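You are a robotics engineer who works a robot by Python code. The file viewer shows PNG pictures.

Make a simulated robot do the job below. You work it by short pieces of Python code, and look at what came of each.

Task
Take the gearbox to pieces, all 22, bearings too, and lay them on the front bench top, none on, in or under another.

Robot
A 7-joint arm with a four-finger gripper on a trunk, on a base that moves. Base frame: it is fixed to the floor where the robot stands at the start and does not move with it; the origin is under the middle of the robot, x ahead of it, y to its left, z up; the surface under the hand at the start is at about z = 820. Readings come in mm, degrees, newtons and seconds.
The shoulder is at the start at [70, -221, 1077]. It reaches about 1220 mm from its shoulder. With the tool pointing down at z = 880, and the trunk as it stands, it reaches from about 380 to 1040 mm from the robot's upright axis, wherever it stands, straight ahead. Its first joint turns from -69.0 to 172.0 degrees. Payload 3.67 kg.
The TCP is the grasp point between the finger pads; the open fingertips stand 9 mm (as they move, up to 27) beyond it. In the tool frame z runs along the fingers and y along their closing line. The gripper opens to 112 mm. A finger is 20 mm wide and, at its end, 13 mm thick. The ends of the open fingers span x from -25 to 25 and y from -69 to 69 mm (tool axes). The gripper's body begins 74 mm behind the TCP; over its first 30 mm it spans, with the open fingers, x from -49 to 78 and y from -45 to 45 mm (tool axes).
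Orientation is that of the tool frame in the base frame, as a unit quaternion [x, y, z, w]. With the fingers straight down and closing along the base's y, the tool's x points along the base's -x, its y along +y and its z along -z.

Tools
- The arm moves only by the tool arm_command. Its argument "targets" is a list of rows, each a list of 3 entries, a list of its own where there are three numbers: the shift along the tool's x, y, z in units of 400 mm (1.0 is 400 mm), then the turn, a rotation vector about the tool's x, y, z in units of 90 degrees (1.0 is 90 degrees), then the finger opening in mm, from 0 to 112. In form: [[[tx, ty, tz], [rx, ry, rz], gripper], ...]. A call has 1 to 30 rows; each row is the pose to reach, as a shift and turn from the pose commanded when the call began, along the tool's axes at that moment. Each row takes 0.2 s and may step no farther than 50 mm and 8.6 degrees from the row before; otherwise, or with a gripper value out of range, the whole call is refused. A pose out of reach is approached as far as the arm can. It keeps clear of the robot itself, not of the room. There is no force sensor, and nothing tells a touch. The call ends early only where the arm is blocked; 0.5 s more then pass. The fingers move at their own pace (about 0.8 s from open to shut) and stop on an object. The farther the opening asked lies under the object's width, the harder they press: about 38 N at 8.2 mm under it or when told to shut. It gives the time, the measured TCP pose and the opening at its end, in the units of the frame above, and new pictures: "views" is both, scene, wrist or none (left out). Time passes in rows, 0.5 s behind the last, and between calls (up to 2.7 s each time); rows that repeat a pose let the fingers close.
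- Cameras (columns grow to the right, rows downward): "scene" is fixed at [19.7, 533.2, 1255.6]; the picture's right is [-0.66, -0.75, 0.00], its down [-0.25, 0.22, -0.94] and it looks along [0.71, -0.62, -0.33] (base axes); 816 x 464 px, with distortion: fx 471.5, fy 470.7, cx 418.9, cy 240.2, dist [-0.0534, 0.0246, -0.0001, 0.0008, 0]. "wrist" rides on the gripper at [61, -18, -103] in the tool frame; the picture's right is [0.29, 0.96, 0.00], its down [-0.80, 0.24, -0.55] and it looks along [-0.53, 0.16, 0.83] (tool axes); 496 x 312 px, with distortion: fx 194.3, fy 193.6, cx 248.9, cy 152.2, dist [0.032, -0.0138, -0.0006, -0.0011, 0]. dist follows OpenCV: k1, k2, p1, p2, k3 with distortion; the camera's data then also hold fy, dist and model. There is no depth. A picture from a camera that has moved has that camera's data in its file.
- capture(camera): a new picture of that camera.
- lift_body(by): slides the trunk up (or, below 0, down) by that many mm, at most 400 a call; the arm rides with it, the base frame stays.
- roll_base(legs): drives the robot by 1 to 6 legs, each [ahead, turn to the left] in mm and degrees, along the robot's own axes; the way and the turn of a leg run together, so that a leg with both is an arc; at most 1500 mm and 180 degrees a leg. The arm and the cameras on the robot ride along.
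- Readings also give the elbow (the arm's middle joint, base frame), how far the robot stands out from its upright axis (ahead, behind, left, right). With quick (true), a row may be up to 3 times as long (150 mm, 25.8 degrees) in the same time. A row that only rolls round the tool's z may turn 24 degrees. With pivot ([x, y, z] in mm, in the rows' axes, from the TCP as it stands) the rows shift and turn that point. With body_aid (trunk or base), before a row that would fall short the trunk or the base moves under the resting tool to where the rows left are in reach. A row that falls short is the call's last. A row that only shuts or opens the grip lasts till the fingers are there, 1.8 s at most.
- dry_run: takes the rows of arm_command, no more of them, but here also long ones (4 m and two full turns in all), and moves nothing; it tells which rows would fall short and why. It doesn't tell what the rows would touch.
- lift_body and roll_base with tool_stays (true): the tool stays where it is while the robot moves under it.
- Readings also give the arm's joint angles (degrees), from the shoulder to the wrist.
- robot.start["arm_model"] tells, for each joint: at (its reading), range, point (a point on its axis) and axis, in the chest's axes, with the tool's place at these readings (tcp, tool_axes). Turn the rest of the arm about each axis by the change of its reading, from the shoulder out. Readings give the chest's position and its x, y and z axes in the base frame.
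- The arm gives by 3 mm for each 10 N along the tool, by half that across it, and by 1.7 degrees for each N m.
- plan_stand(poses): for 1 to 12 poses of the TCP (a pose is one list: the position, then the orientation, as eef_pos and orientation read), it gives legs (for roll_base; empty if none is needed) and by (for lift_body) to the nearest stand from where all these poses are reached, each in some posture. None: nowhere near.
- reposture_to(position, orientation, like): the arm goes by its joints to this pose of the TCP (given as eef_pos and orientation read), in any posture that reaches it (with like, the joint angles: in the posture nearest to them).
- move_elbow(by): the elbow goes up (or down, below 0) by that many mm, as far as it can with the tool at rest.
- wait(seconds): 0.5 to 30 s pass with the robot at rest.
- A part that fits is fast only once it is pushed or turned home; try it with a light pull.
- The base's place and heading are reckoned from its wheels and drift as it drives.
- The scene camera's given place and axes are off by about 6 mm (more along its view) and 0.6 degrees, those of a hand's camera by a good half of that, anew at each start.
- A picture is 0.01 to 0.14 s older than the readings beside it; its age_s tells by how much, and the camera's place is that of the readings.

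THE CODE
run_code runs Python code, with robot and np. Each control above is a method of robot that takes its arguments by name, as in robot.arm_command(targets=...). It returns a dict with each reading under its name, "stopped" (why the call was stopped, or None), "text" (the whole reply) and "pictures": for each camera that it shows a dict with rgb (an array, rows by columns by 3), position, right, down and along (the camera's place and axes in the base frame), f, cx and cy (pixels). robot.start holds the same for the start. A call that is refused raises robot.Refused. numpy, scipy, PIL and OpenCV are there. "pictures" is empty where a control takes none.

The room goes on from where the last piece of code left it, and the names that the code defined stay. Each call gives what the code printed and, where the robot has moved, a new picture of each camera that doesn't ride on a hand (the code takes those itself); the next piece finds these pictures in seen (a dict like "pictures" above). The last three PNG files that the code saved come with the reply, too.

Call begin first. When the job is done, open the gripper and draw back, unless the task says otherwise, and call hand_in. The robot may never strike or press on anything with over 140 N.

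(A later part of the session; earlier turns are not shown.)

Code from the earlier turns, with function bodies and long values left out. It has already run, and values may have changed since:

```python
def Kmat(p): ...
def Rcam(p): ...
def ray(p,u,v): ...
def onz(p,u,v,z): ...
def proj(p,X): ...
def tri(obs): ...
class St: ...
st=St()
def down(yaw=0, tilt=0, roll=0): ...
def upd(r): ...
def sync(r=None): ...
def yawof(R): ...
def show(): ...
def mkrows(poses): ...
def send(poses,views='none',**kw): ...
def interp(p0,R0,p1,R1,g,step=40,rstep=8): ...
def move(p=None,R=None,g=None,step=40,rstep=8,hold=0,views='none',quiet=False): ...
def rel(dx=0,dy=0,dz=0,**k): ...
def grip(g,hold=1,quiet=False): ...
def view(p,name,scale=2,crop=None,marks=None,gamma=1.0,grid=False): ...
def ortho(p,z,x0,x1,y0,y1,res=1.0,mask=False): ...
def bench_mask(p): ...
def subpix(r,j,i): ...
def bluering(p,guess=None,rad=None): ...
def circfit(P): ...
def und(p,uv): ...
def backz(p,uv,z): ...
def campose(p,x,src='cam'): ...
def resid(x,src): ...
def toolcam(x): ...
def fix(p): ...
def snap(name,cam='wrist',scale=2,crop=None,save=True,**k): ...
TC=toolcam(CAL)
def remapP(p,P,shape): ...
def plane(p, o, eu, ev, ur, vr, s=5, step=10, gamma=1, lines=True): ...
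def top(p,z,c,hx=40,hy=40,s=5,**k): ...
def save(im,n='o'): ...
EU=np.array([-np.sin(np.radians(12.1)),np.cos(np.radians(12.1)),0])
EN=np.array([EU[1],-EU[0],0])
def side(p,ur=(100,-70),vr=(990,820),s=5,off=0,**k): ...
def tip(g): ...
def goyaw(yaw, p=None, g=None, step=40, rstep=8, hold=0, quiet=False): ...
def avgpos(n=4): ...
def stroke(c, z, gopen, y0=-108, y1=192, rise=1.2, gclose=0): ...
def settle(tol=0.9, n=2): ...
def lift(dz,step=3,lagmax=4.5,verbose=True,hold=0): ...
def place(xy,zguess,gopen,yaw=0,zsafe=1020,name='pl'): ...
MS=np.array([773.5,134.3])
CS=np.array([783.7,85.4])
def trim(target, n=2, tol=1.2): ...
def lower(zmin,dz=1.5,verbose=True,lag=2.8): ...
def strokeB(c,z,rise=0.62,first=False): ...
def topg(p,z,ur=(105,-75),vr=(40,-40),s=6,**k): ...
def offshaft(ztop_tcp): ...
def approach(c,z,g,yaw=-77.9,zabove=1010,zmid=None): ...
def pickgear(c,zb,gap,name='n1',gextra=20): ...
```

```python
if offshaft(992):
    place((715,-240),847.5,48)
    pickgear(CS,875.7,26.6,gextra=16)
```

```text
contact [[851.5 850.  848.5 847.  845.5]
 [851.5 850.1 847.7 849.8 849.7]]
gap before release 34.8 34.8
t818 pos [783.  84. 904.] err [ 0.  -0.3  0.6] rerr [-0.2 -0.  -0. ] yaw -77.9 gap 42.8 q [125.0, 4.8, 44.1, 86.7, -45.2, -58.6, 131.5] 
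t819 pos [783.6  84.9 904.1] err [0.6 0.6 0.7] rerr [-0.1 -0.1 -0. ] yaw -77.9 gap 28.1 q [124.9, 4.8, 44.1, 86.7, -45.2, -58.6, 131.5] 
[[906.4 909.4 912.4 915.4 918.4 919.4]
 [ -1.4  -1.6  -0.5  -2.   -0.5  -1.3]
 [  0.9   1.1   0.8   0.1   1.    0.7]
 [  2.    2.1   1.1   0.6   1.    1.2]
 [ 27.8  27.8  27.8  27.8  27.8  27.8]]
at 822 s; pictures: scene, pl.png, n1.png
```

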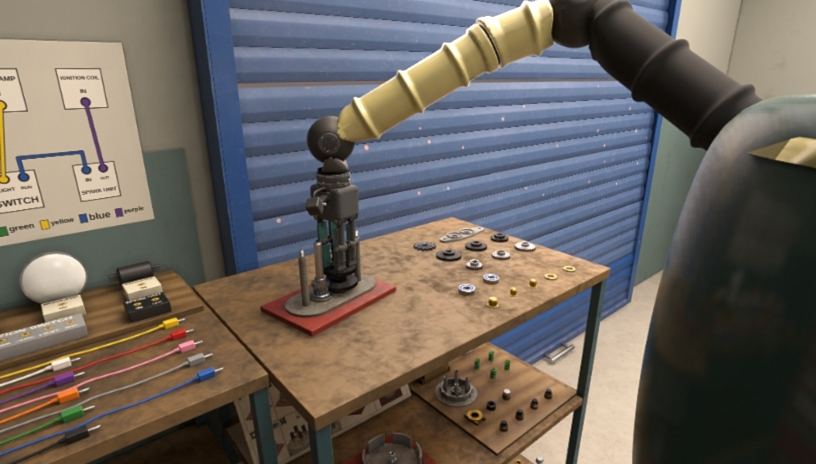

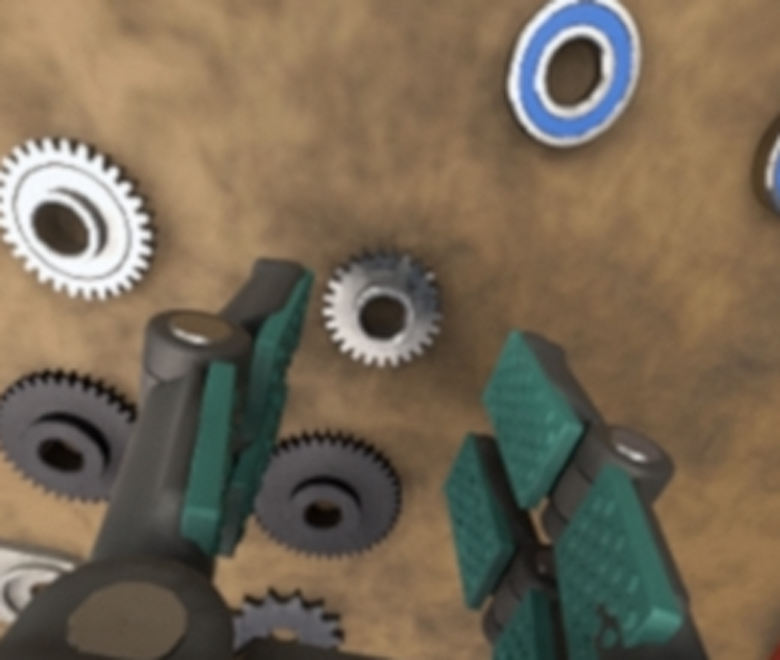

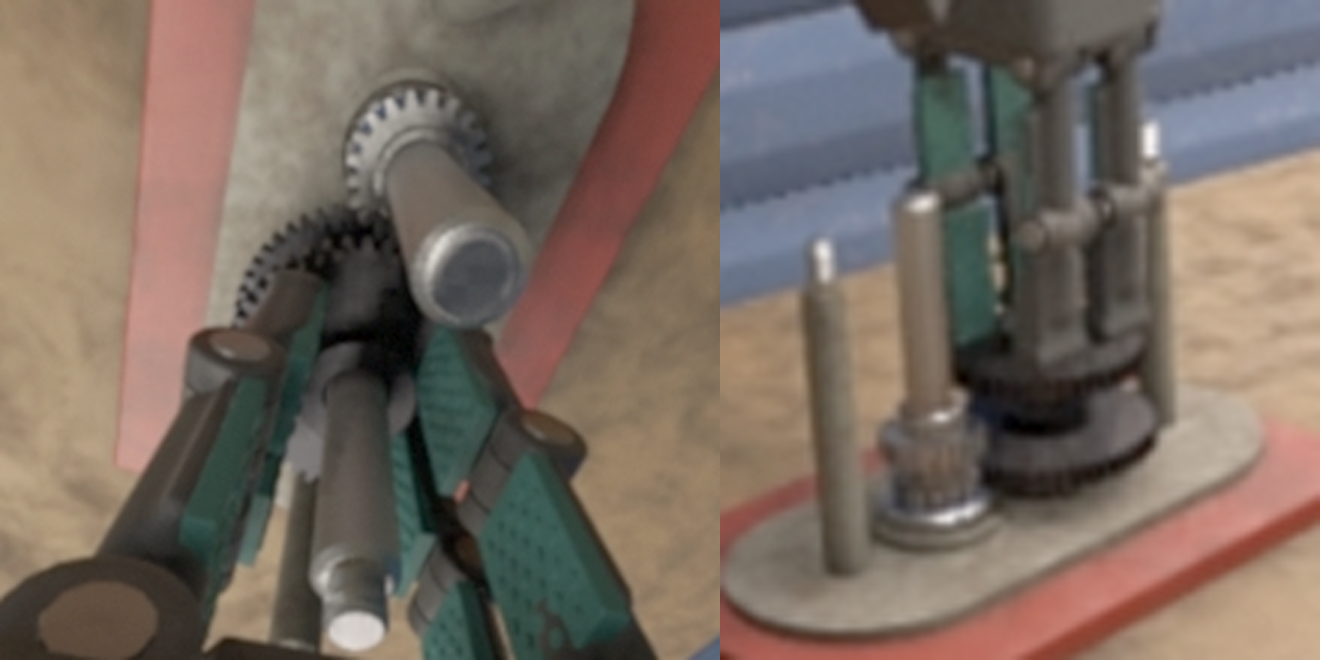

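```python
if offshaft(1018):
    place((800,-135),857.3,42,zsafe=1030)
    pickgear(MS,875.3,20.5,'n2',gextra=14)
```

```text
contact [[861.3 859.8 858.3 856.8 855.3 853.8]
 [861.7 859.6 856.9 857.6 857.2 857.1]]
gap before release 27.8 27.8
t858 pos [772.9 134.4 903.6] err [-0.6  0.1  0.6] rerr [ 0.3 -0.1  0.1] yaw -77.8 gap 34.8 q [124.4, 0.9, 45.5, 84.6, -43.9, -58.7, 133.6] 
t860 pos [772.6 134.1 903.9] err [-0.9 -0.2  0.9] rerr [ 0.3 -0.1  0.1] yaw -77.8 gap 18.3 q [124.5, 0.8, 45.5, 84.6, -43.8, -58.8, 133.6] 
[[906.  909.  912.  915.  918.  919. ]
 [  0.8  -0.3  -0.6  -0.9   0.2   0. ]
 [ -1.4  -0.8   1.3   0.3   0.9   0.5]
 [  0.4   0.7   0.3   0.4  -0.1   1. ]
 [ 18.3  18.3  18.3  18.3  18.3  18.3]]
at 863 s; pictures: scene, pl.png, n2.png
```

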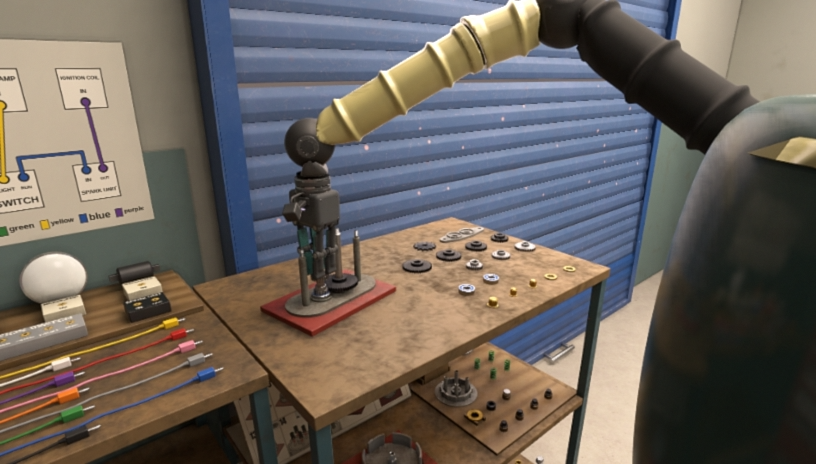

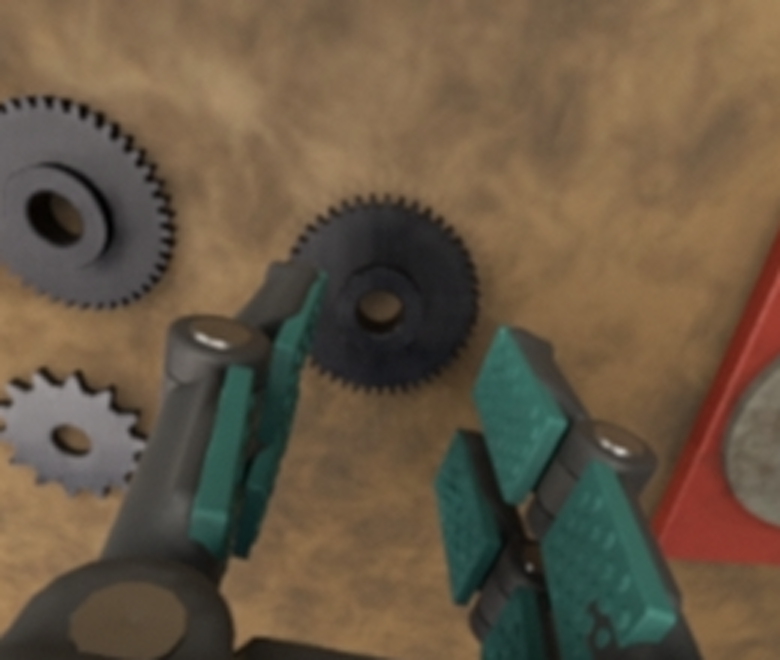

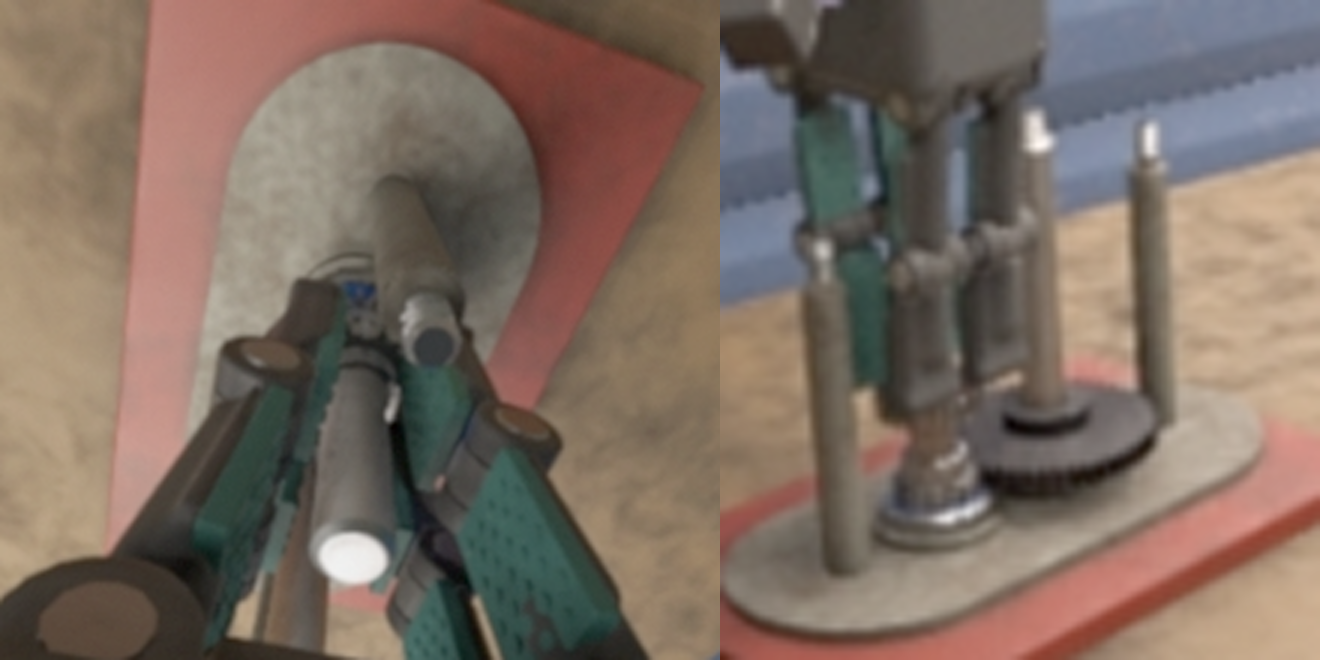

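```python
if offshaft(1002):
    place((715,-150),857,34,zsafe=1030)
    goyaw(12,[690,70,1020],g=112)
    r=robot.move_elbow(by=130);upd(r)
    move([705,75,950],down(12,-45),quiet=True)
    move([715,80,885],down(12,-50),hold=3);p=snap('s3',save=False);print(p['position'])
    save(side(p,ur=(100,-70),vr=(960,820),s=7,gamma=.7,step=5),'o1')
```

```text
contact [[861.  859.5 858.  856.5 855.  853.5]
 [860.7 859.7 858.9 857.1 857.1 857.1]]
gap before release 18.3 18.3
t889 pos [ 688.    66.1 1022. ] err [-2.  -3.9  2. ] rerr [ 0.1 -0.1 -0.4] yaw 11.6 gap 112.1 q [127.1, 17.9, 62.3, 99.8, -56.3, -72.3, 56.0] 
t895 pos [716.6  81.8 884.2] err [ 1.6  1.8 -0.8] rerr [ 0.2  0.2 -0.1] yaw 11.9 gap 112.1 q [129.7, 7.8, 42.0, 121.6, -137.4, -49.8, 127.4] 
[599.5  36.9 905. ]
at 895 s; pictures: scene, pl.png, o1.png
```

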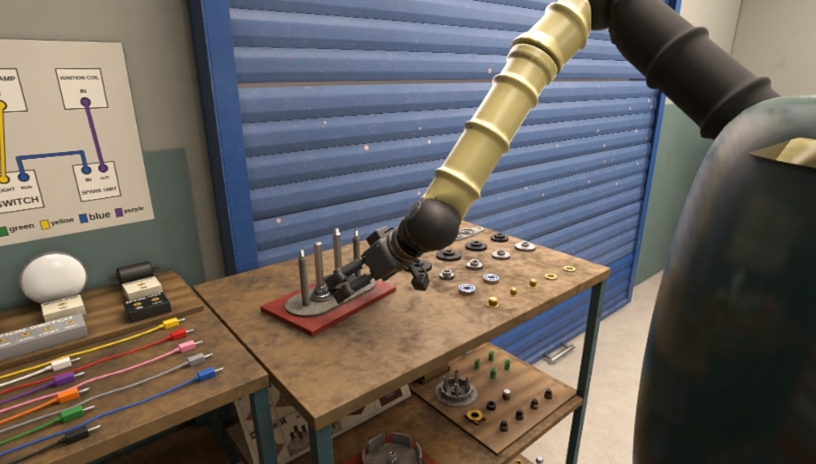

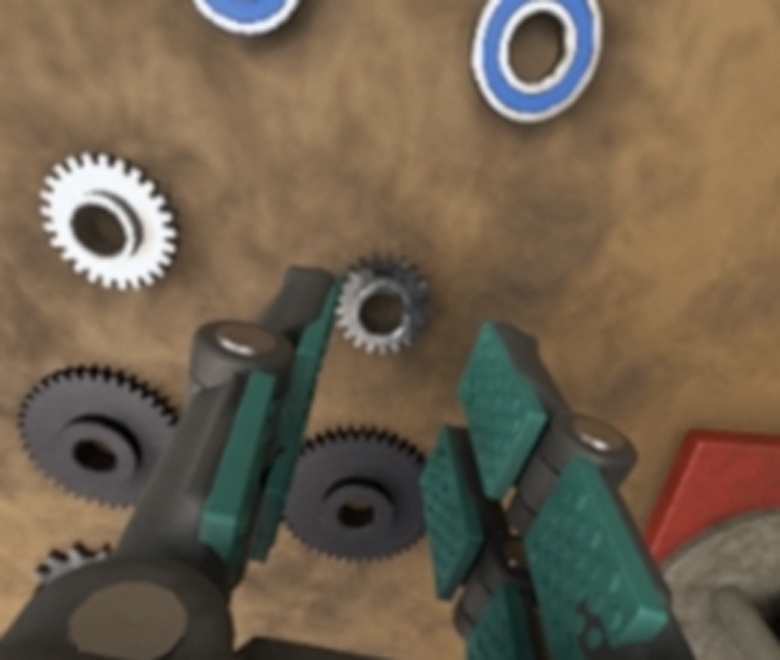

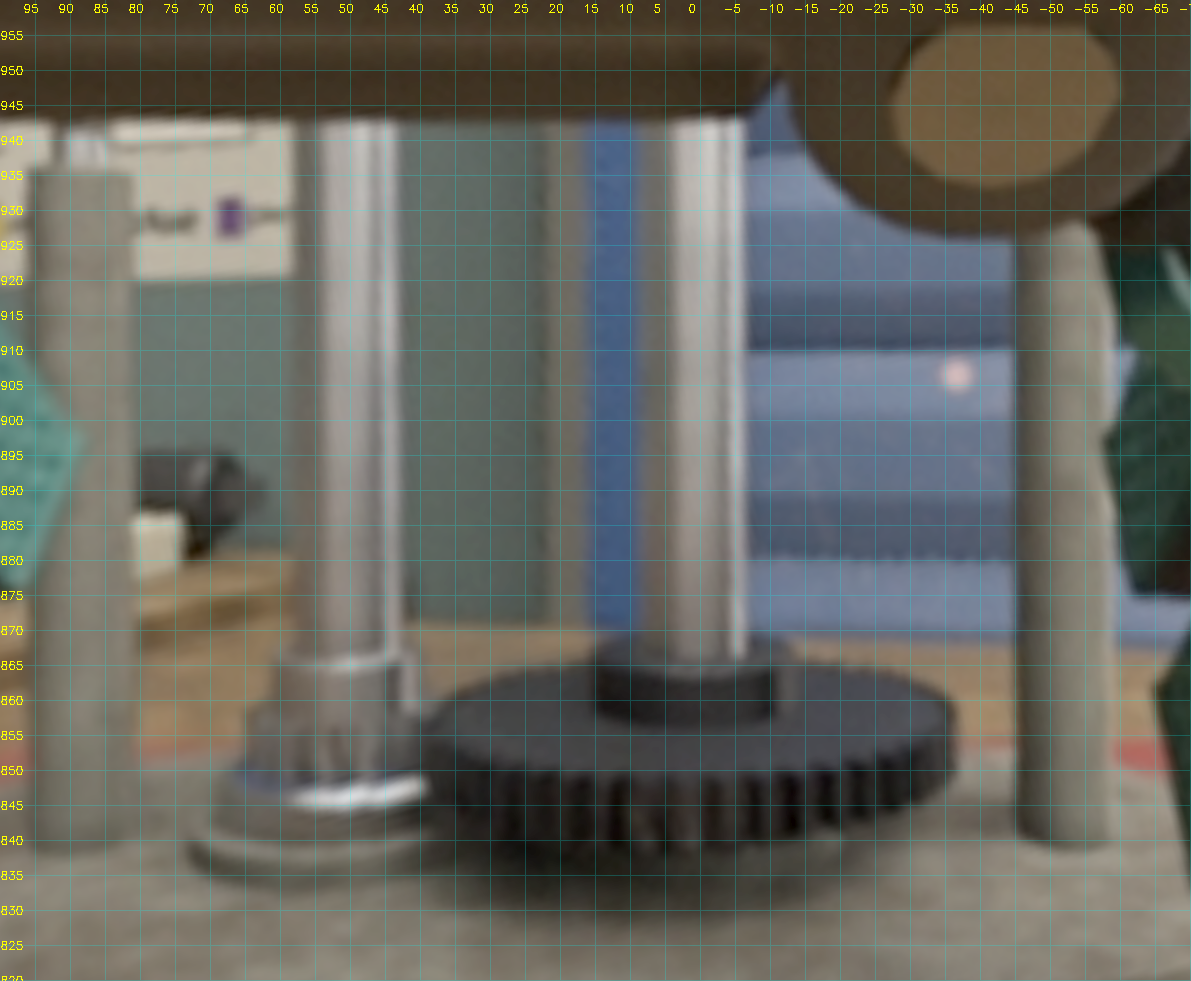

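```python
def dry(poses):
    r=robot.dry_run(targets=mkrows(poses)); print(r['text'])
RH=down(12.1,-90)
pg=np.r_[CS,928]-19.5*EN
dry([(np.array([705,70,935.]),down(12,-50),28),(pg-50*EN+[0,0,10],RH,28),(pg,RH,28),(pg+[0,0,50],RH,28),(pg+[0,0,130],RH,28)])
d=ray(TC,203,215);o=TC['position'];print(o+d*(-74-o[2])/d[2]); d=ray(TC,335,243);print(o+d*(-74-o[2])/d[2])
snap('sc','scene',scale=6,crop=(320,190,480,320),gamma=.7)
```

```text
would fall short: row 3, 4 (row 3: the arm would meet the robot's body; short by 26.0 mm and 0.0 degrees; another posture of the arm reaches the last pose; with body_aid the robot looks for a place from which the rows are in reach)
[ 20.6 -18.5 -74. ]
[ 19.3  21.9 -74. ]
at 895 s; pictures: scene, sc.png
```

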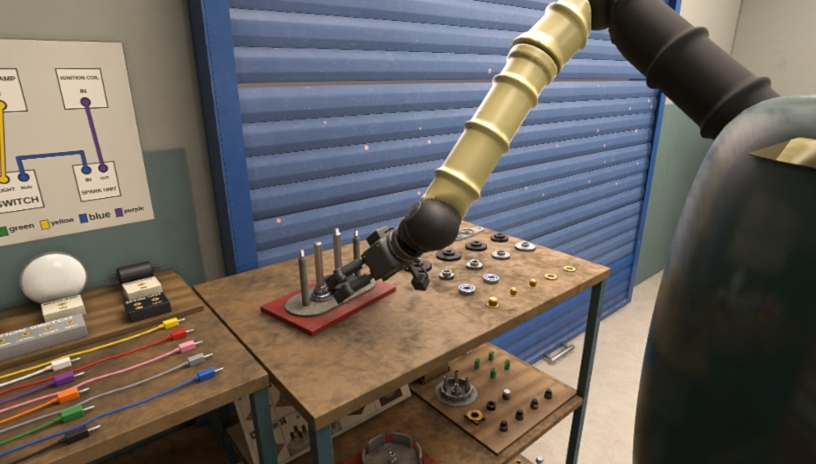

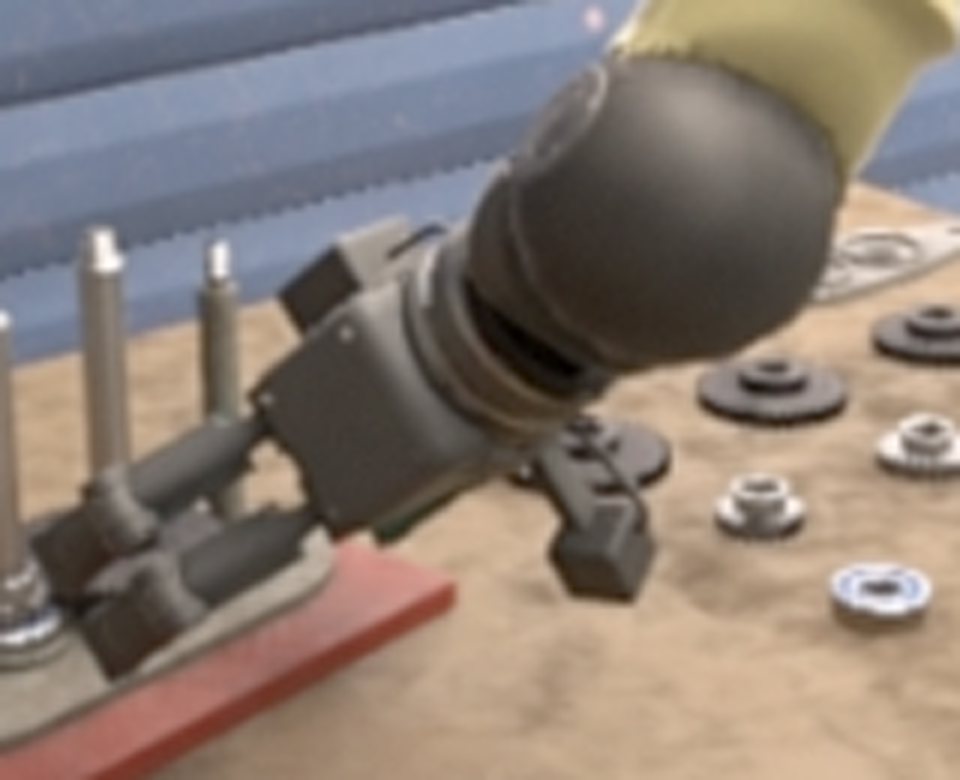

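```python
for t in (-90,-82,-75,-68):
    R=down(12.1,t); zt=R.apply([0,0,1])
    for c in (CS,MS):
        pg=np.r_[c,925]-19.5*zt
        print(t,c,end=' '); dry([(np.array([705,70,935.]),down(12,-50),28),(pg-40*EN+[0,0,10],R,28),(pg,R,28),(pg+[0,0,45],R,28),(pg+[0,0,130],R,28)])
print(st.last['elbow'],st.last['joint angles'],st.last['chest position'])
```

```text
-90 [783.7  85.4] would fall short: row 3, 4 (row 3: the arm would meet the robot's body; short by 21.0 mm and 0.0 degrees; another posture of the arm reaches the last pose; with body_aid the robot looks for a place from which the rows are in reach)
-90 [773.5 134.3] every row is in reach
-82 [783.7  85.4] every row is in reach
-82 [773.5 134.3] every row is in reach
-75 [783.7  85.4] every row is in reach
-75 [773.5 134.3] every row is in reach
-68 [783.7  85.4] every row is in reach
-68 [773.5 134.3] every row is in reach
[484.3, -266.9, 1388.0] [129.7, 7.8, 42.0, 121.6, -137.4, -49.8, 127.4] [0.7, -0.3, 1077.1]
at 895 s; pictures: scene
```

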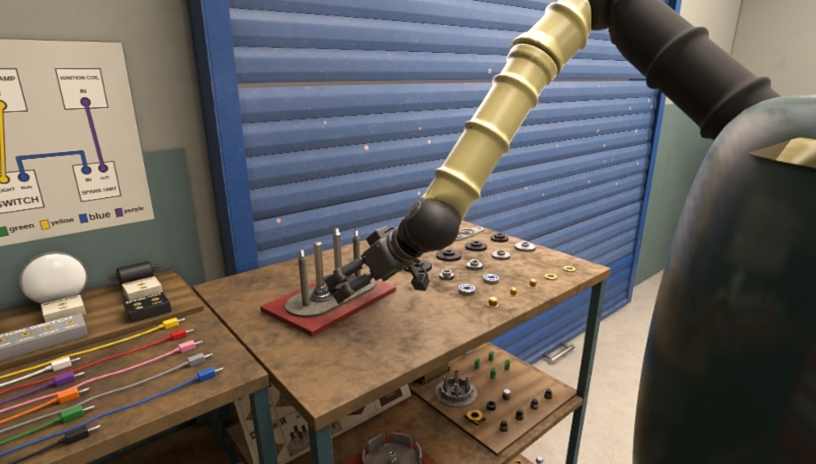

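```python
move([700,70,940],down(12,-50),g=30,quiet=True)
RH=down(12.1,-87); zt=RH.apply([0,0,1]); pg=np.r_[CS,927]-20*zt
move(pg-45*EN+[0,0,8],RH,hold=2); print(st.last['elbow'])
dry([(pg,RH,30),(pg+[0,0,25],RH,30),(pg+[0,0,50],RH,30),(pg+[0,0,80],down(12.1,-45),30),(pg+[0,0,100],down(12.1,0),30)])
snap('n1',scale=2)
```

```text
t898 pos [721.4  73.4 937. ] err [1.2 1.6 1. ] rerr [-0.1 -0.1 -0.2] yaw 11.9 gap 29.8 q [136.3, -14.6, 25.1, 126.5, -163.8, -81.1, 170.4] 
[439.0, -75.8, 1415.6]
would fall short: row 1, 5 (row 1: the arm would meet the robot's body; short by 20.0 mm and 0.0 degrees; another posture of the arm reaches the last pose; with body_aid the robot looks for a place from which the rows are in reach)
at 898 s; pictures: scene, n1.png
```

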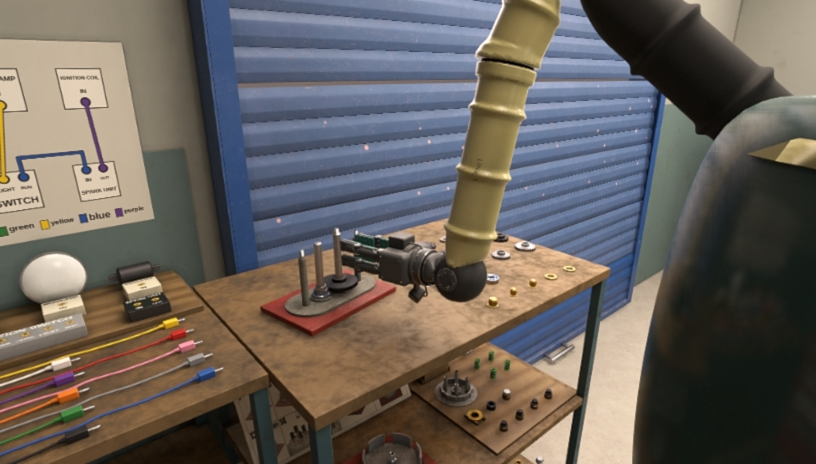

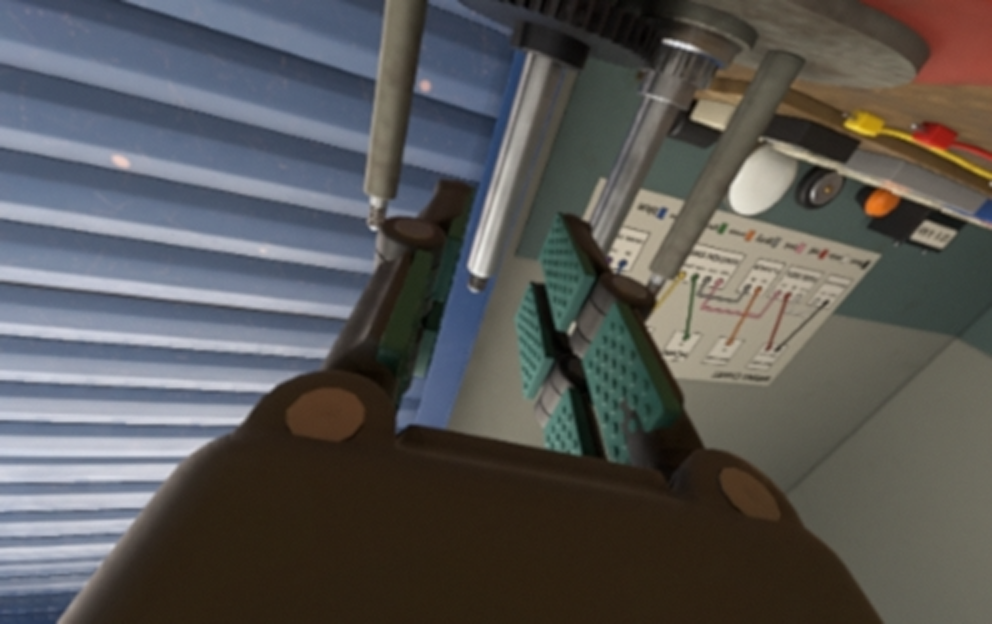

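```python
r=robot.move_elbow(by=-90);upd(r);show();print(r['elbow'])
dry([(pg,RH,30),(pg+[0,0,25],RH,30),(pg+[0,0,50],RH,30),(pg+[0,0,80],down(12.1,-45),30),(pg+[0,0,100],down(12.1,0),30)])
```

```text
t899 pos [721.4  73.4 936.9] err [1.2 1.6 0.9] rerr [-0.1 -0.2 -0.1] yaw 12.0 gap 29.8 q [136.2, -14.6, 25.1, 126.5, -163.7, -81.1, 170.4] 
[439.0, -75.8, 1415.6]
would fall short: row 1, 5 (row 1: the arm would meet the robot's body; short by 20.0 mm and 0.0 degrees; another posture of the arm reaches the last pose; with body_aid the robot looks for a place from which the rows are in reach)
at 899 s; pictures: scene
```

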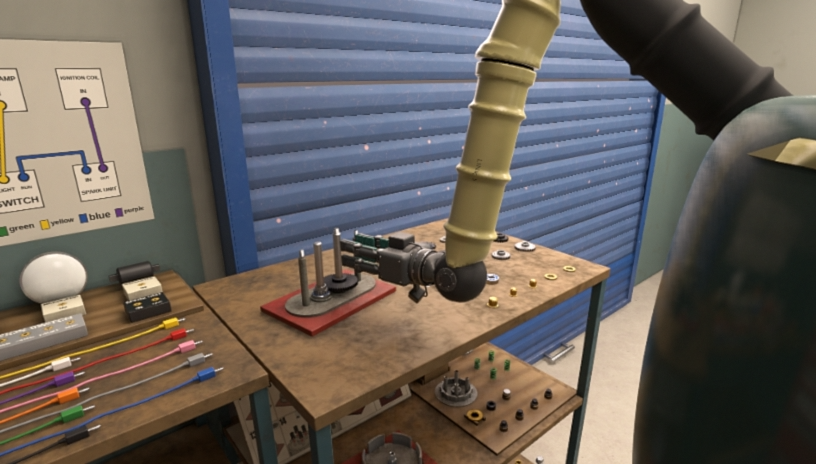

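```python
move([700,68,970],down(12,-55),quiet=True); move([690,60,1120],down(12,-45),hold=1); print(st.last['elbow'])
try:
    r=robot.reposture_to(position=[715,70,1100],orientation=RH.as_quat().tolist(),like=[150,0,30,120,10,60,0]); print(r['text']); upd(r); st.p=np.array([715,70,1100.]); st.R=RH; show()
except robot.Refused as e: print(e)
```

```text
t903 pos [ 691.2   58.6 1119.2] err [ 1.2 -1.4 -0.8] rerr [0.1 0.1 0.2] yaw 12.2 gap 29.8 q [164.4, 1.2, 32.8, 119.8, -84.1, -20.3, 90.9] 
[241.1, -212.1, 1569.2]
clock: 906.8
eef_pos: [714.3, 71.2, 1101.0]
orientation: [-0.077, 0.722, 0.07, 0.685]
finger_gap: 29.8
joint angles: [155.4, -8.6, 29.5, 129.3, 20.5, 64.8, -13.5]
elbow: [310.7, -124.9, 1530.1]
trunk travel left (down, up): [-525.0, 315.0]
robot x, y, heading: [0.7, 0.6, 0.1]
stands out: [749.0, 280.0, 300.0, 300.0]
chest position: [0.5, -0.4, 1077.3]
chest axes: [[1.0, 0.0, -0.0002], [0.0, 1.0, 0.0003], [0.0002, -0.0003, 1.0]]
t907 pos [ 714.3   71.2 1101. ] err [-0.7  1.2  1. ] rerr [-0.3 -0.  -0.2] yaw 11.9 gap 29.8 q [155.4, -8.6, 29.5, 129.3, 20.5, 64.8, -13.5]
at 907 s; pictures: scene
```

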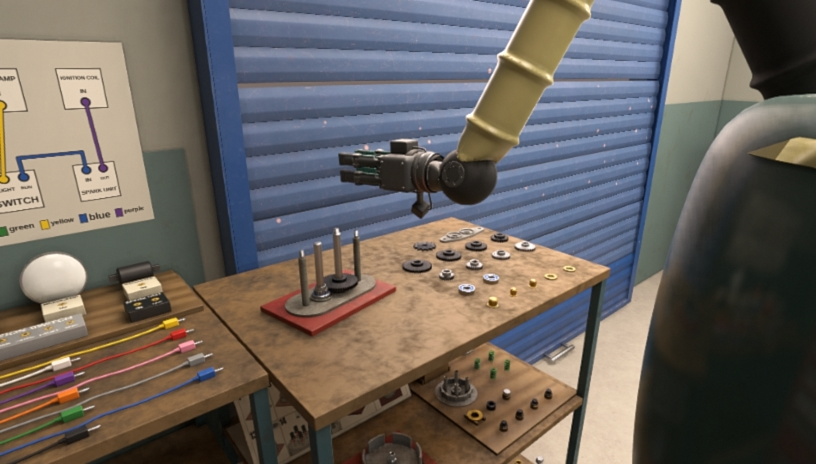

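```python
RH=down(12.1,-90); zt=RH.apply([0,0,1]); pg=np.r_[CS,927]-19.5*zt
move([715,70,1000],RH,quiet=True); move(pg-40*EN+[0,0,4],RH,step=20,hold=2); print(st.last['elbow'])
dry([(pg,RH,30),(pg+[0,0,25],RH,30),(pg+[0,0,50],RH,30),(pg+[0,0,90],RH,30),(pg+[-30,0,100],down(12.1,-45),30),(pg+[-60,0,100],down(12.1,0),30),(np.array([600,-50,1000]),down(0),30),(np.array([600,-50,847]),down(0),30)])
move(pg,step=8,hold=2)
p=snap('n1',save=False); view(p,'n1',4,(150,0,350,200),marks=[[[*(CS+s*7.5*EU[:2]),z] for s in (-1,1) for z in range(870,961,6)]])
```

```text
t909 pos [726.   71.6 929.9] err [ 0.5 -1.3 -1.1] rerr [ 0.  -0.1 -0.1] yaw 12.0 gap 29.8 q [131.8, -10.5, 26.6, 125.4, 13.2, 86.4, -14.3] 
[472.1, -110.0, 1388.7]
every row is in reach
t911 pos [766.4  80.7 927.4] err [ 1.8 -0.6  0.4] rerr [ 0.  -0.  -0.1] yaw 12.0 gap 29.8 q [130.4, -10.6, 25.6, 120.1, 12.4, 82.3, -14.8]
at 911 s; pictures: scene, n1.png
```

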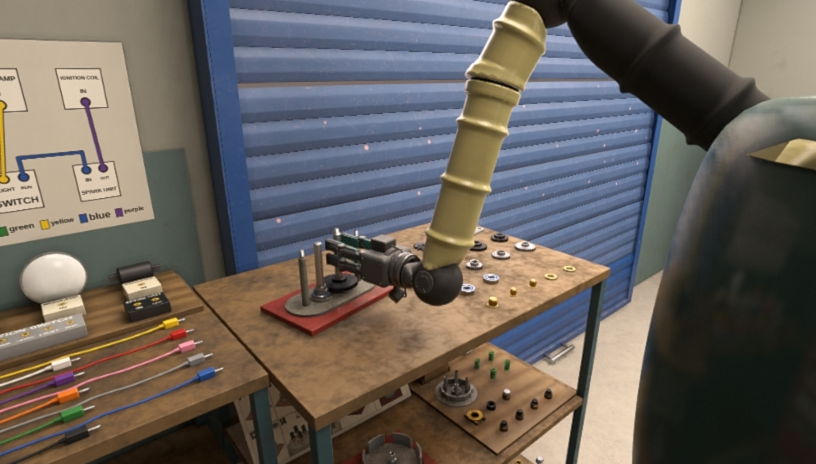

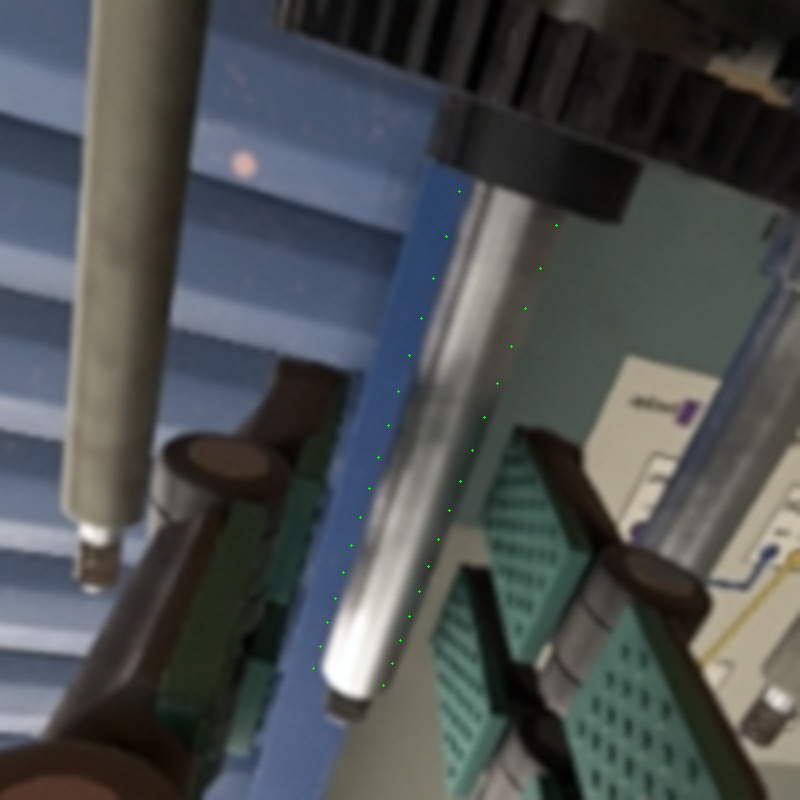

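```python
move(pg-0.7*EN,hold=1,quiet=True); grip(0,2)
ok=lift(8,step=2,lagmax=4)
a=view(snap('n1',save=False),'n1',3,(130,0,370,220),gamma=.7); b=view(snap('sc','scene',save=False),'n1',6,(285,210,385,320),gamma=.7);save(np.hstack([a,b]),'n1')
```

```text
t912 pos [762.8  82.6 926.2] err [-1.1  1.4 -0.8] rerr [ 0.  -0.   0.1] yaw 12.2 gap 14.7 q [130.4, -10.6, 25.7, 120.3, 12.4, 82.5, -14.8] 
LAG [[929.  931. ]
 [ -2.8  -4.7]
 [ -1.1  -1.1]
 [  1.4   1.4]
 [ 14.7  14.7]]
at 913 s; pictures: scene, n1.png
```

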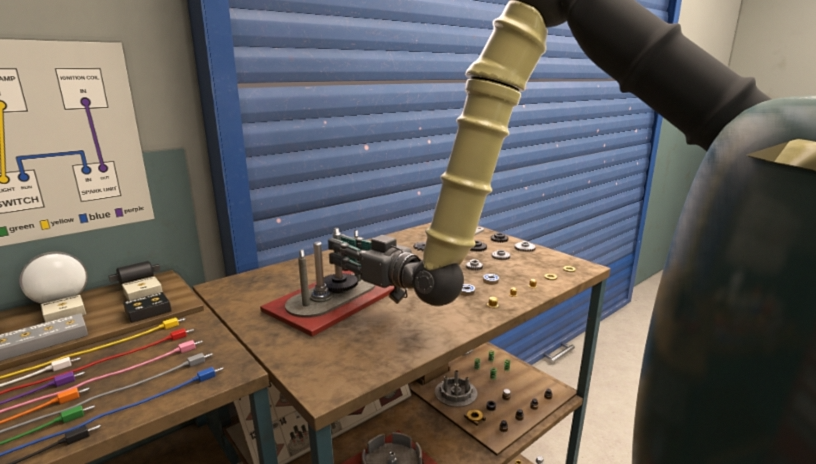

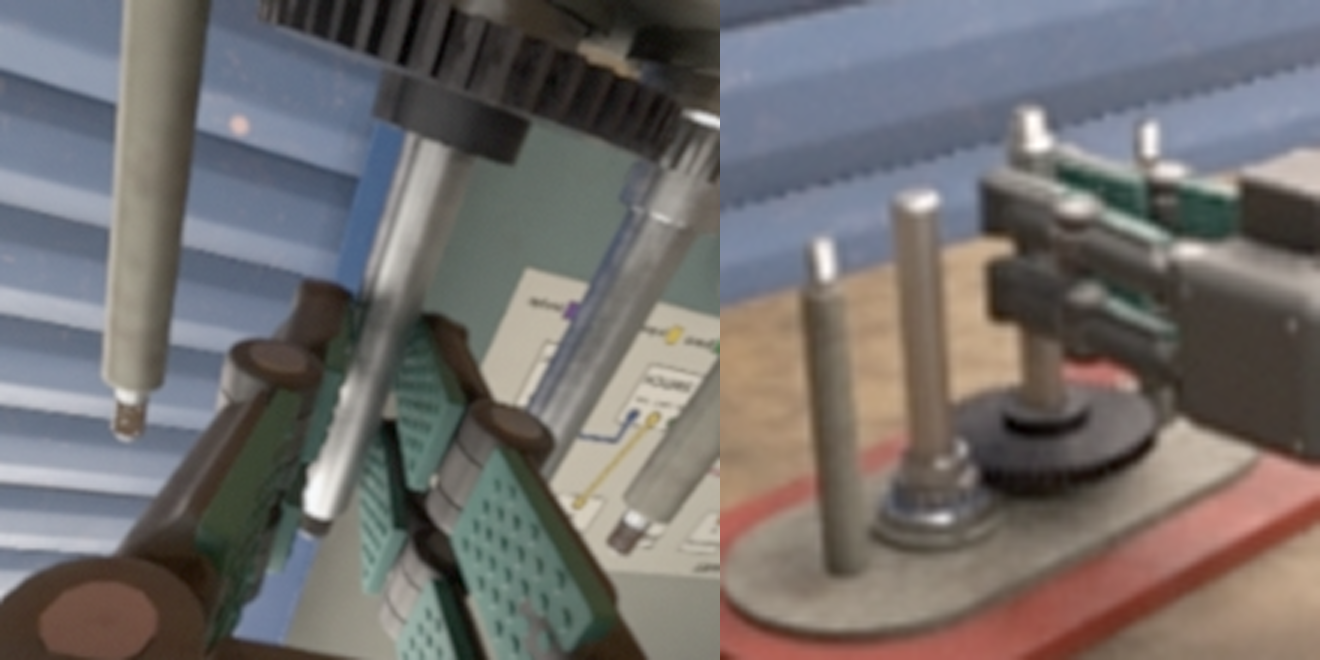

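```python
move([st.mp[0]+0.5,st.mp[1]-0.6,926.5],hold=2)
for k in range(4):
    rel(dz=1.5,hold=1)
```

```text
t914 pos [762.8  82.6 926.3] err [-0.5  0.6 -0.2] rerr [-0.   0.2  0.1] yaw 12.2 gap 14.7 q [130.5, -10.6, 25.7, 120.3, 12.5, 82.2, -14.9] 
t914 pos [762.8  82.6 926.3] err [-0.5  0.6 -1.7] rerr [-0.   0.2 -0.1] yaw 12.0 gap 14.7 q [130.5, -10.6, 25.8, 120.4, 12.6, 82.3, -14.8] 
t915 pos [762.8  82.6 926.3] err [-0.5  0.6 -3.2] rerr [-0.1  0.3 -0. ] yaw 12.1 gap 14.7 q [130.6, -10.6, 25.8, 120.4, 12.7, 82.3, -14.9] 
t916 pos [762.8  82.7 926.4] err [-0.5  0.7 -4.6] rerr [-0.1  0.3 -0.2] yaw 11.9 gap 14.7 q [130.7, -10.6, 25.9, 120.5, 12.8, 82.1, -15.0] 
t916 pos [762.8  82.7 926.4] err [-0.5  0.7 -6.1] rerr [-0.1  0.6 -0.2] yaw 11.9 gap 14.7 q [130.8, -10.6, 26.0, 120.6, 12.9, 82.0, -15.0]
at 916 s; pictures: scene
```

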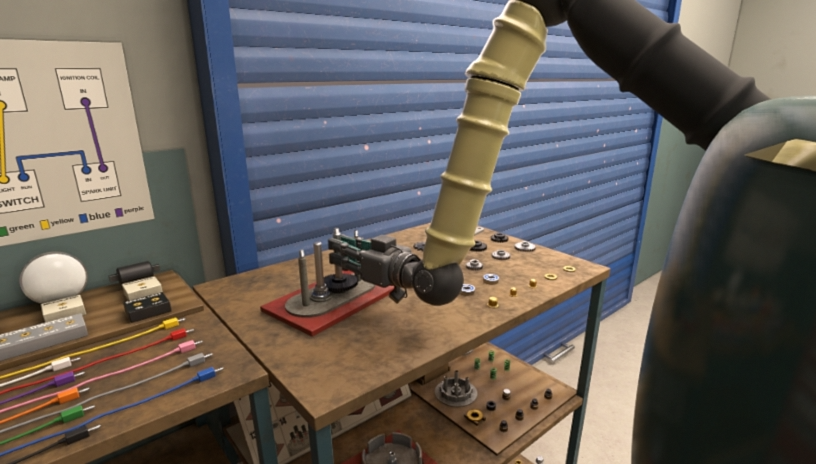

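```python
move([st.p[0],st.p[1],926.5],quiet=True); grip(26,1); move(pg-35*EN,step=10,quiet=True)
pm=np.r_[MS,925]-20*zt
move(pm-35*EN,step=15,hold=1); move(pm,step=7,hold=2)
p=snap('n2',save=False); view(p,'n2',4,(150,0,350,200),marks=[[[*(MS+s*7.5*EU[:2]),z] for s in (-1,1) for z in range(870,956,6)]])
grip(0,2)
ok=lift(8,step=2,lagmax=4)
a=view(snap('n1',save=False),'n1',3,(130,0,370,220),gamma=.7); b=view(snap('sc','scene',save=False),'n1',6,(285,210,385,320),gamma=.7);save(np.hstack([a,b]),'n1')
```

```text
t917 pos [762.5  82.2 928.2] err [-0.8  0.2  1.7] rerr [-0.1 -0.3 -0.2] yaw 11.9 gap 25.5 q [130.5, -10.7, 25.8, 120.5, 12.7, 82.8, -14.9] 
t920 pos [720.3 121.1 924. ] err [ 0.6 -1.7 -1. ] rerr [ 0.  -0.1 -0.1] yaw 12.0 gap 25.5 q [129.0, -11.2, 32.2, 122.3, 16.4, 87.6, -19.7] 
t921 pos [754.1 129.7 925.1] err [ 0.2 -0.4  0.1] rerr [-0.1 -0.2 -0.2] yaw 11.9 gap 25.5 q [128.0, -10.7, 31.5, 118.0, 15.4, 84.0, -20.8] 
t922 pos [754.  130.1 925. ] err [ 0.1 -0.   0. ] rerr [ 0.  -0.1 -0.1] yaw 12.0 gap 14.6 q [127.9, -10.7, 31.5, 118.0, 15.3, 84.0, -20.7] 
LAG [[927.  929.  931. ]
 [ -2.   -3.9  -5.9]
 [  0.1   0.1   0.1]
 [ -0.   -0.   -0. ]
 [ 14.6  14.6  14.6]]
at 924 s; pictures: scene, n2.png, n1.png
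```

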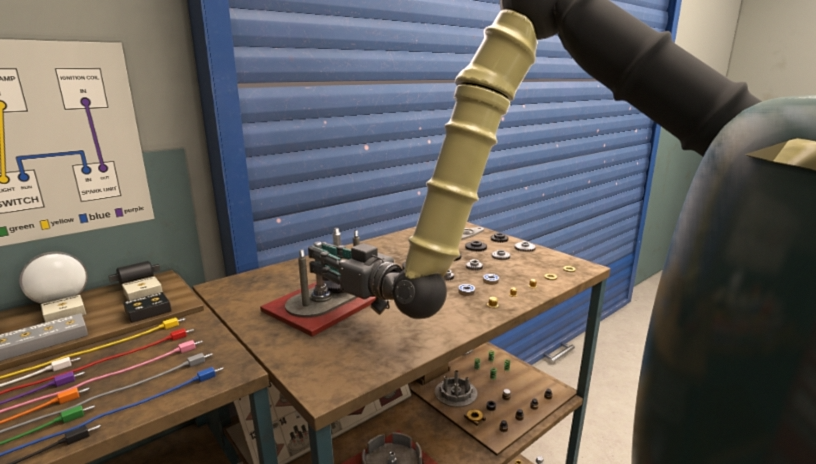

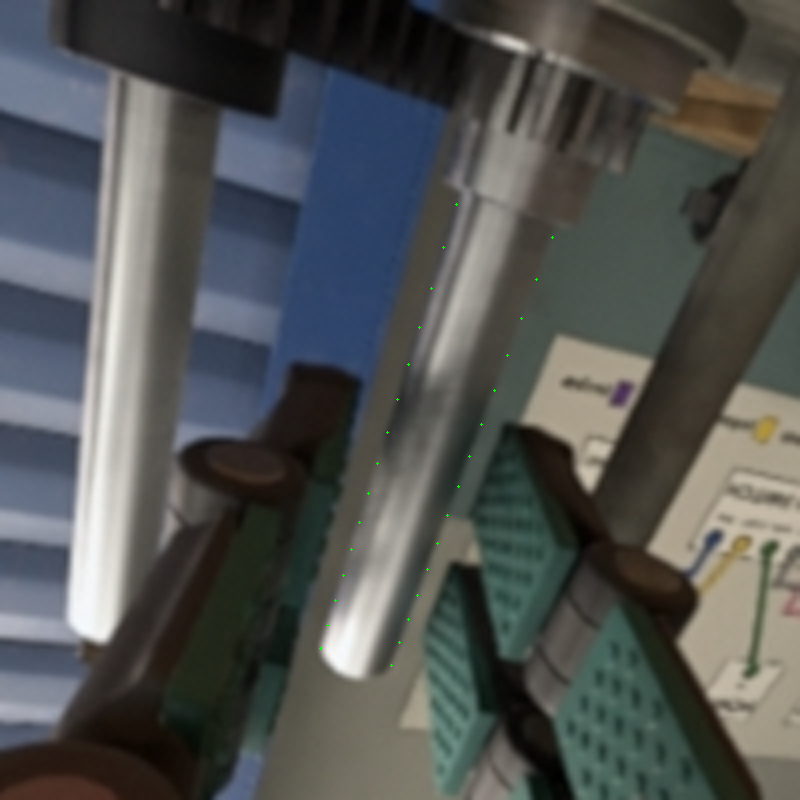

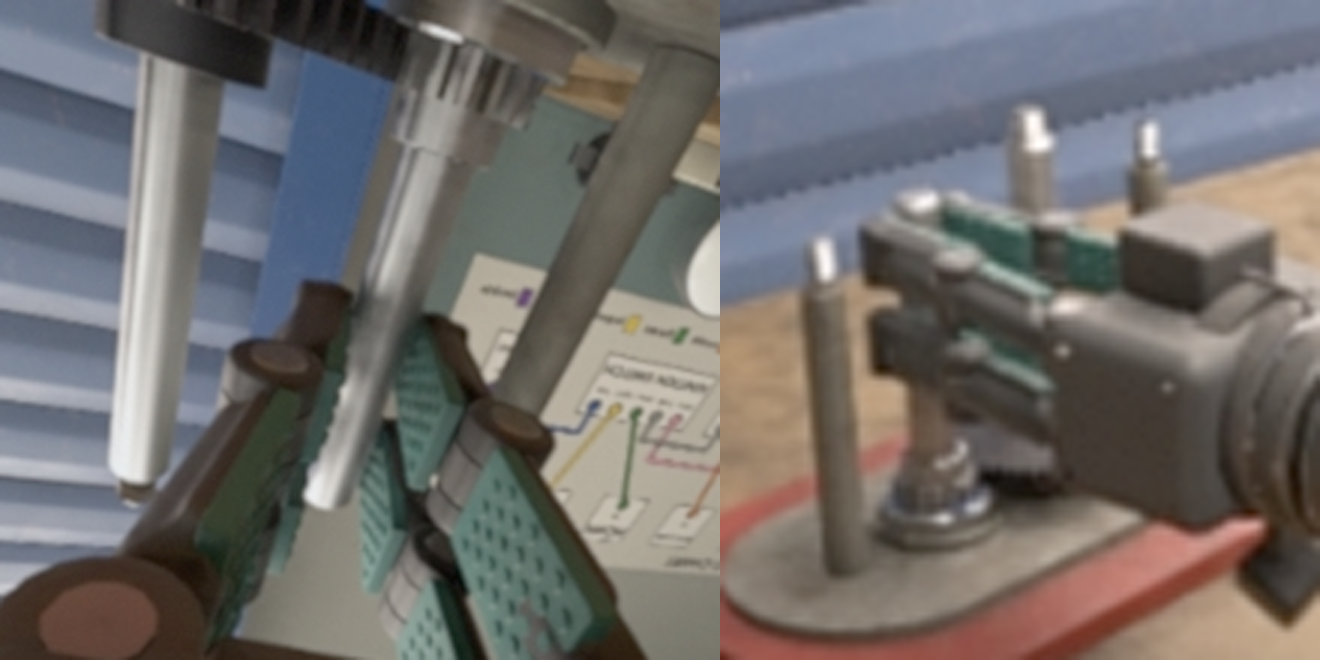

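```python
move([st.p[0],st.p[1],925],quiet=True); grip(26,1); move(pm-45*EN,step=10,quiet=True)
move(np.r_[CS,950]-75*EN,down(12.1,-75),step=15,hold=1)
RT=down(12.1,-40)
def tiltpose(c,zcorner,R,g,xoff=0.0):
    # the pad's low corner region (x=25,z=tip-1.5) on the axis c; lowest finger corner at zcorner
    t=tip(g)
    low=R.apply([25,0,t]); pad=R.apply([25-xoff,0,t-1.5])
    return np.array([c[0]-pad[0],c[1]-pad[1],zcorner-low[2]])
pt=tiltpose(CS,859.3,RT,28,xoff=1); print(pt)
dry([(pt+[0,0,50]-30*EN,RT,40),(pt+[0,0,20],RT,40),(pt,RT,40),(pt+[0,0,60],RT,40),(pt+[0,0,130],RT,40),(np.array([870,-130,1010]),RT,40),(np.array([870,-130,865]),RT,40)])
move(pt+[0,0,50]-30*EN,RT,g=40,step=15,hold=1); move(pt+[0,0,25],step=8,hold=1); move(pt+[0,0,6],step=5,hold=2)
def look(name='n1',crop=(130,0,370,220),marks=None):
    a=view(snap(name,save=False),name,4,crop,gamma=.7,marks=marks); b=view(snap('sc','scene',save=False),name,8,(285,215,385,325),gamma=.7)
    h=max(a.shape[0],b.shape[0]); a=np.pad(a,((0,h-a.shape[0]),(0,0),(0,0)));b=np.pad(b,((0,h-b.shape[0]),(0,0),(0,0))); save(np.hstack([a,b]),name)
look()
```

```text
t925 pos [753.3 131.8 924.7] err [-0.6  1.7 -0.3] rerr [-0.   0.2 -0.3] yaw 11.8 gap 25.6 q [128.0, -10.7, 31.6, 118.0, 15.5, 83.6, -20.8] 
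t928 pos [708.9  71.1 948.7] err [-1.5  1.4 -1.3] rerr [-0.1  0.  -0. ] yaw 12.1 gap 25.6 q [137.5, -2.6, 32.9, 128.5, 20.1, 68.6, -24.0] 
[785.7  85.8 896. ]
every row is in reach
t930 pos [756.6  79.8 946.9] err [0.3 0.3 0.9] rerr [ 0.3 -0.2 -0. ] yaw 12.1 gap 39.5 q [149.5, -13.2, 23.1, 113.3, 60.0, 11.5, -49.0] 
t932 pos [786.5  85.8 921.6] err [ 0.8 -0.   0.6] rerr [ 0.2 -0.2 -0.2] yaw 11.9 gap 39.5 q [144.8, -13.0, 22.7, 109.2, 61.3, 12.6, -52.0] 
t933 pos [787.5  87.1 901.7] err [ 1.8  1.3 -0.3] rerr [ 0.2 -0.2 -0.2] yaw 11.9 gap 39.5 q [142.1, -11.5, 23.8, 109.2, 58.4, 15.6, -50.7]
at 933 s; pictures: scene, n1.png
```

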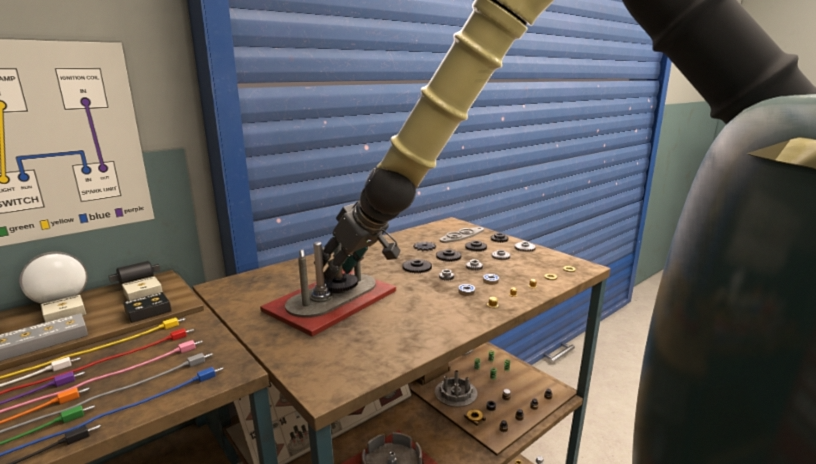

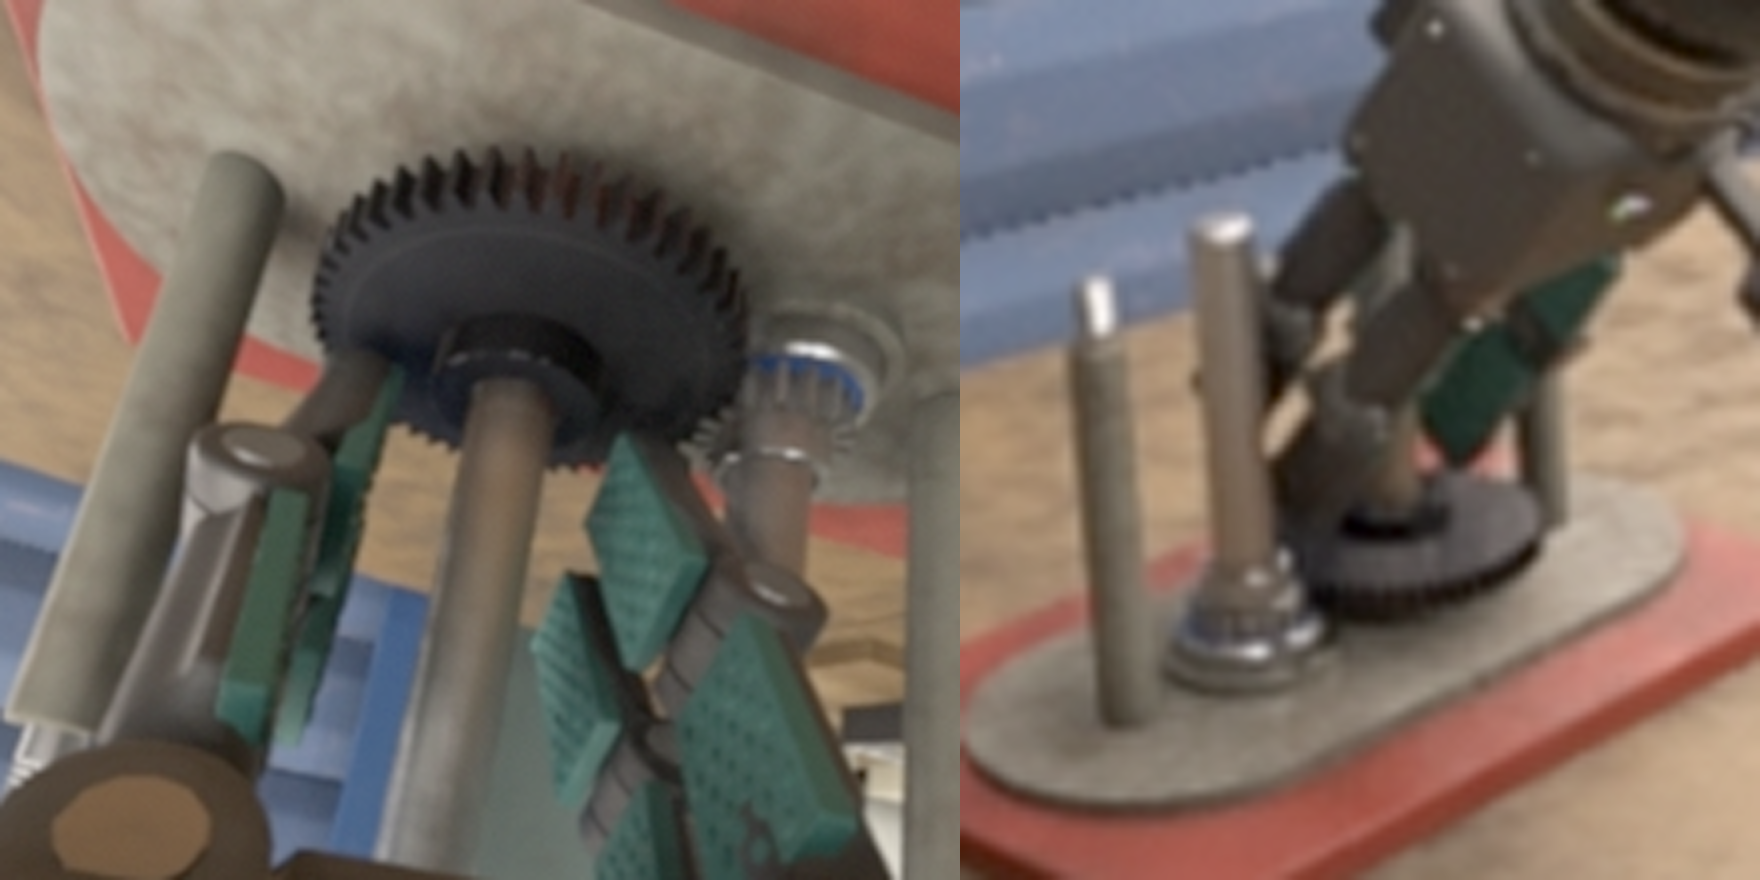

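```python
rel(dx=-0.7,dy=-0.6,quiet=True); grip(36,1,quiet=True)
zc=lower(889.5); print(zc)
```

```text
contact [[902.  900.5 899.  897.5 896.  894.5 893. ]
 [902.  901.  898.9 896.7 897.3 897.3 897.2]]
897.2
at 937 s; pictures: scene
```

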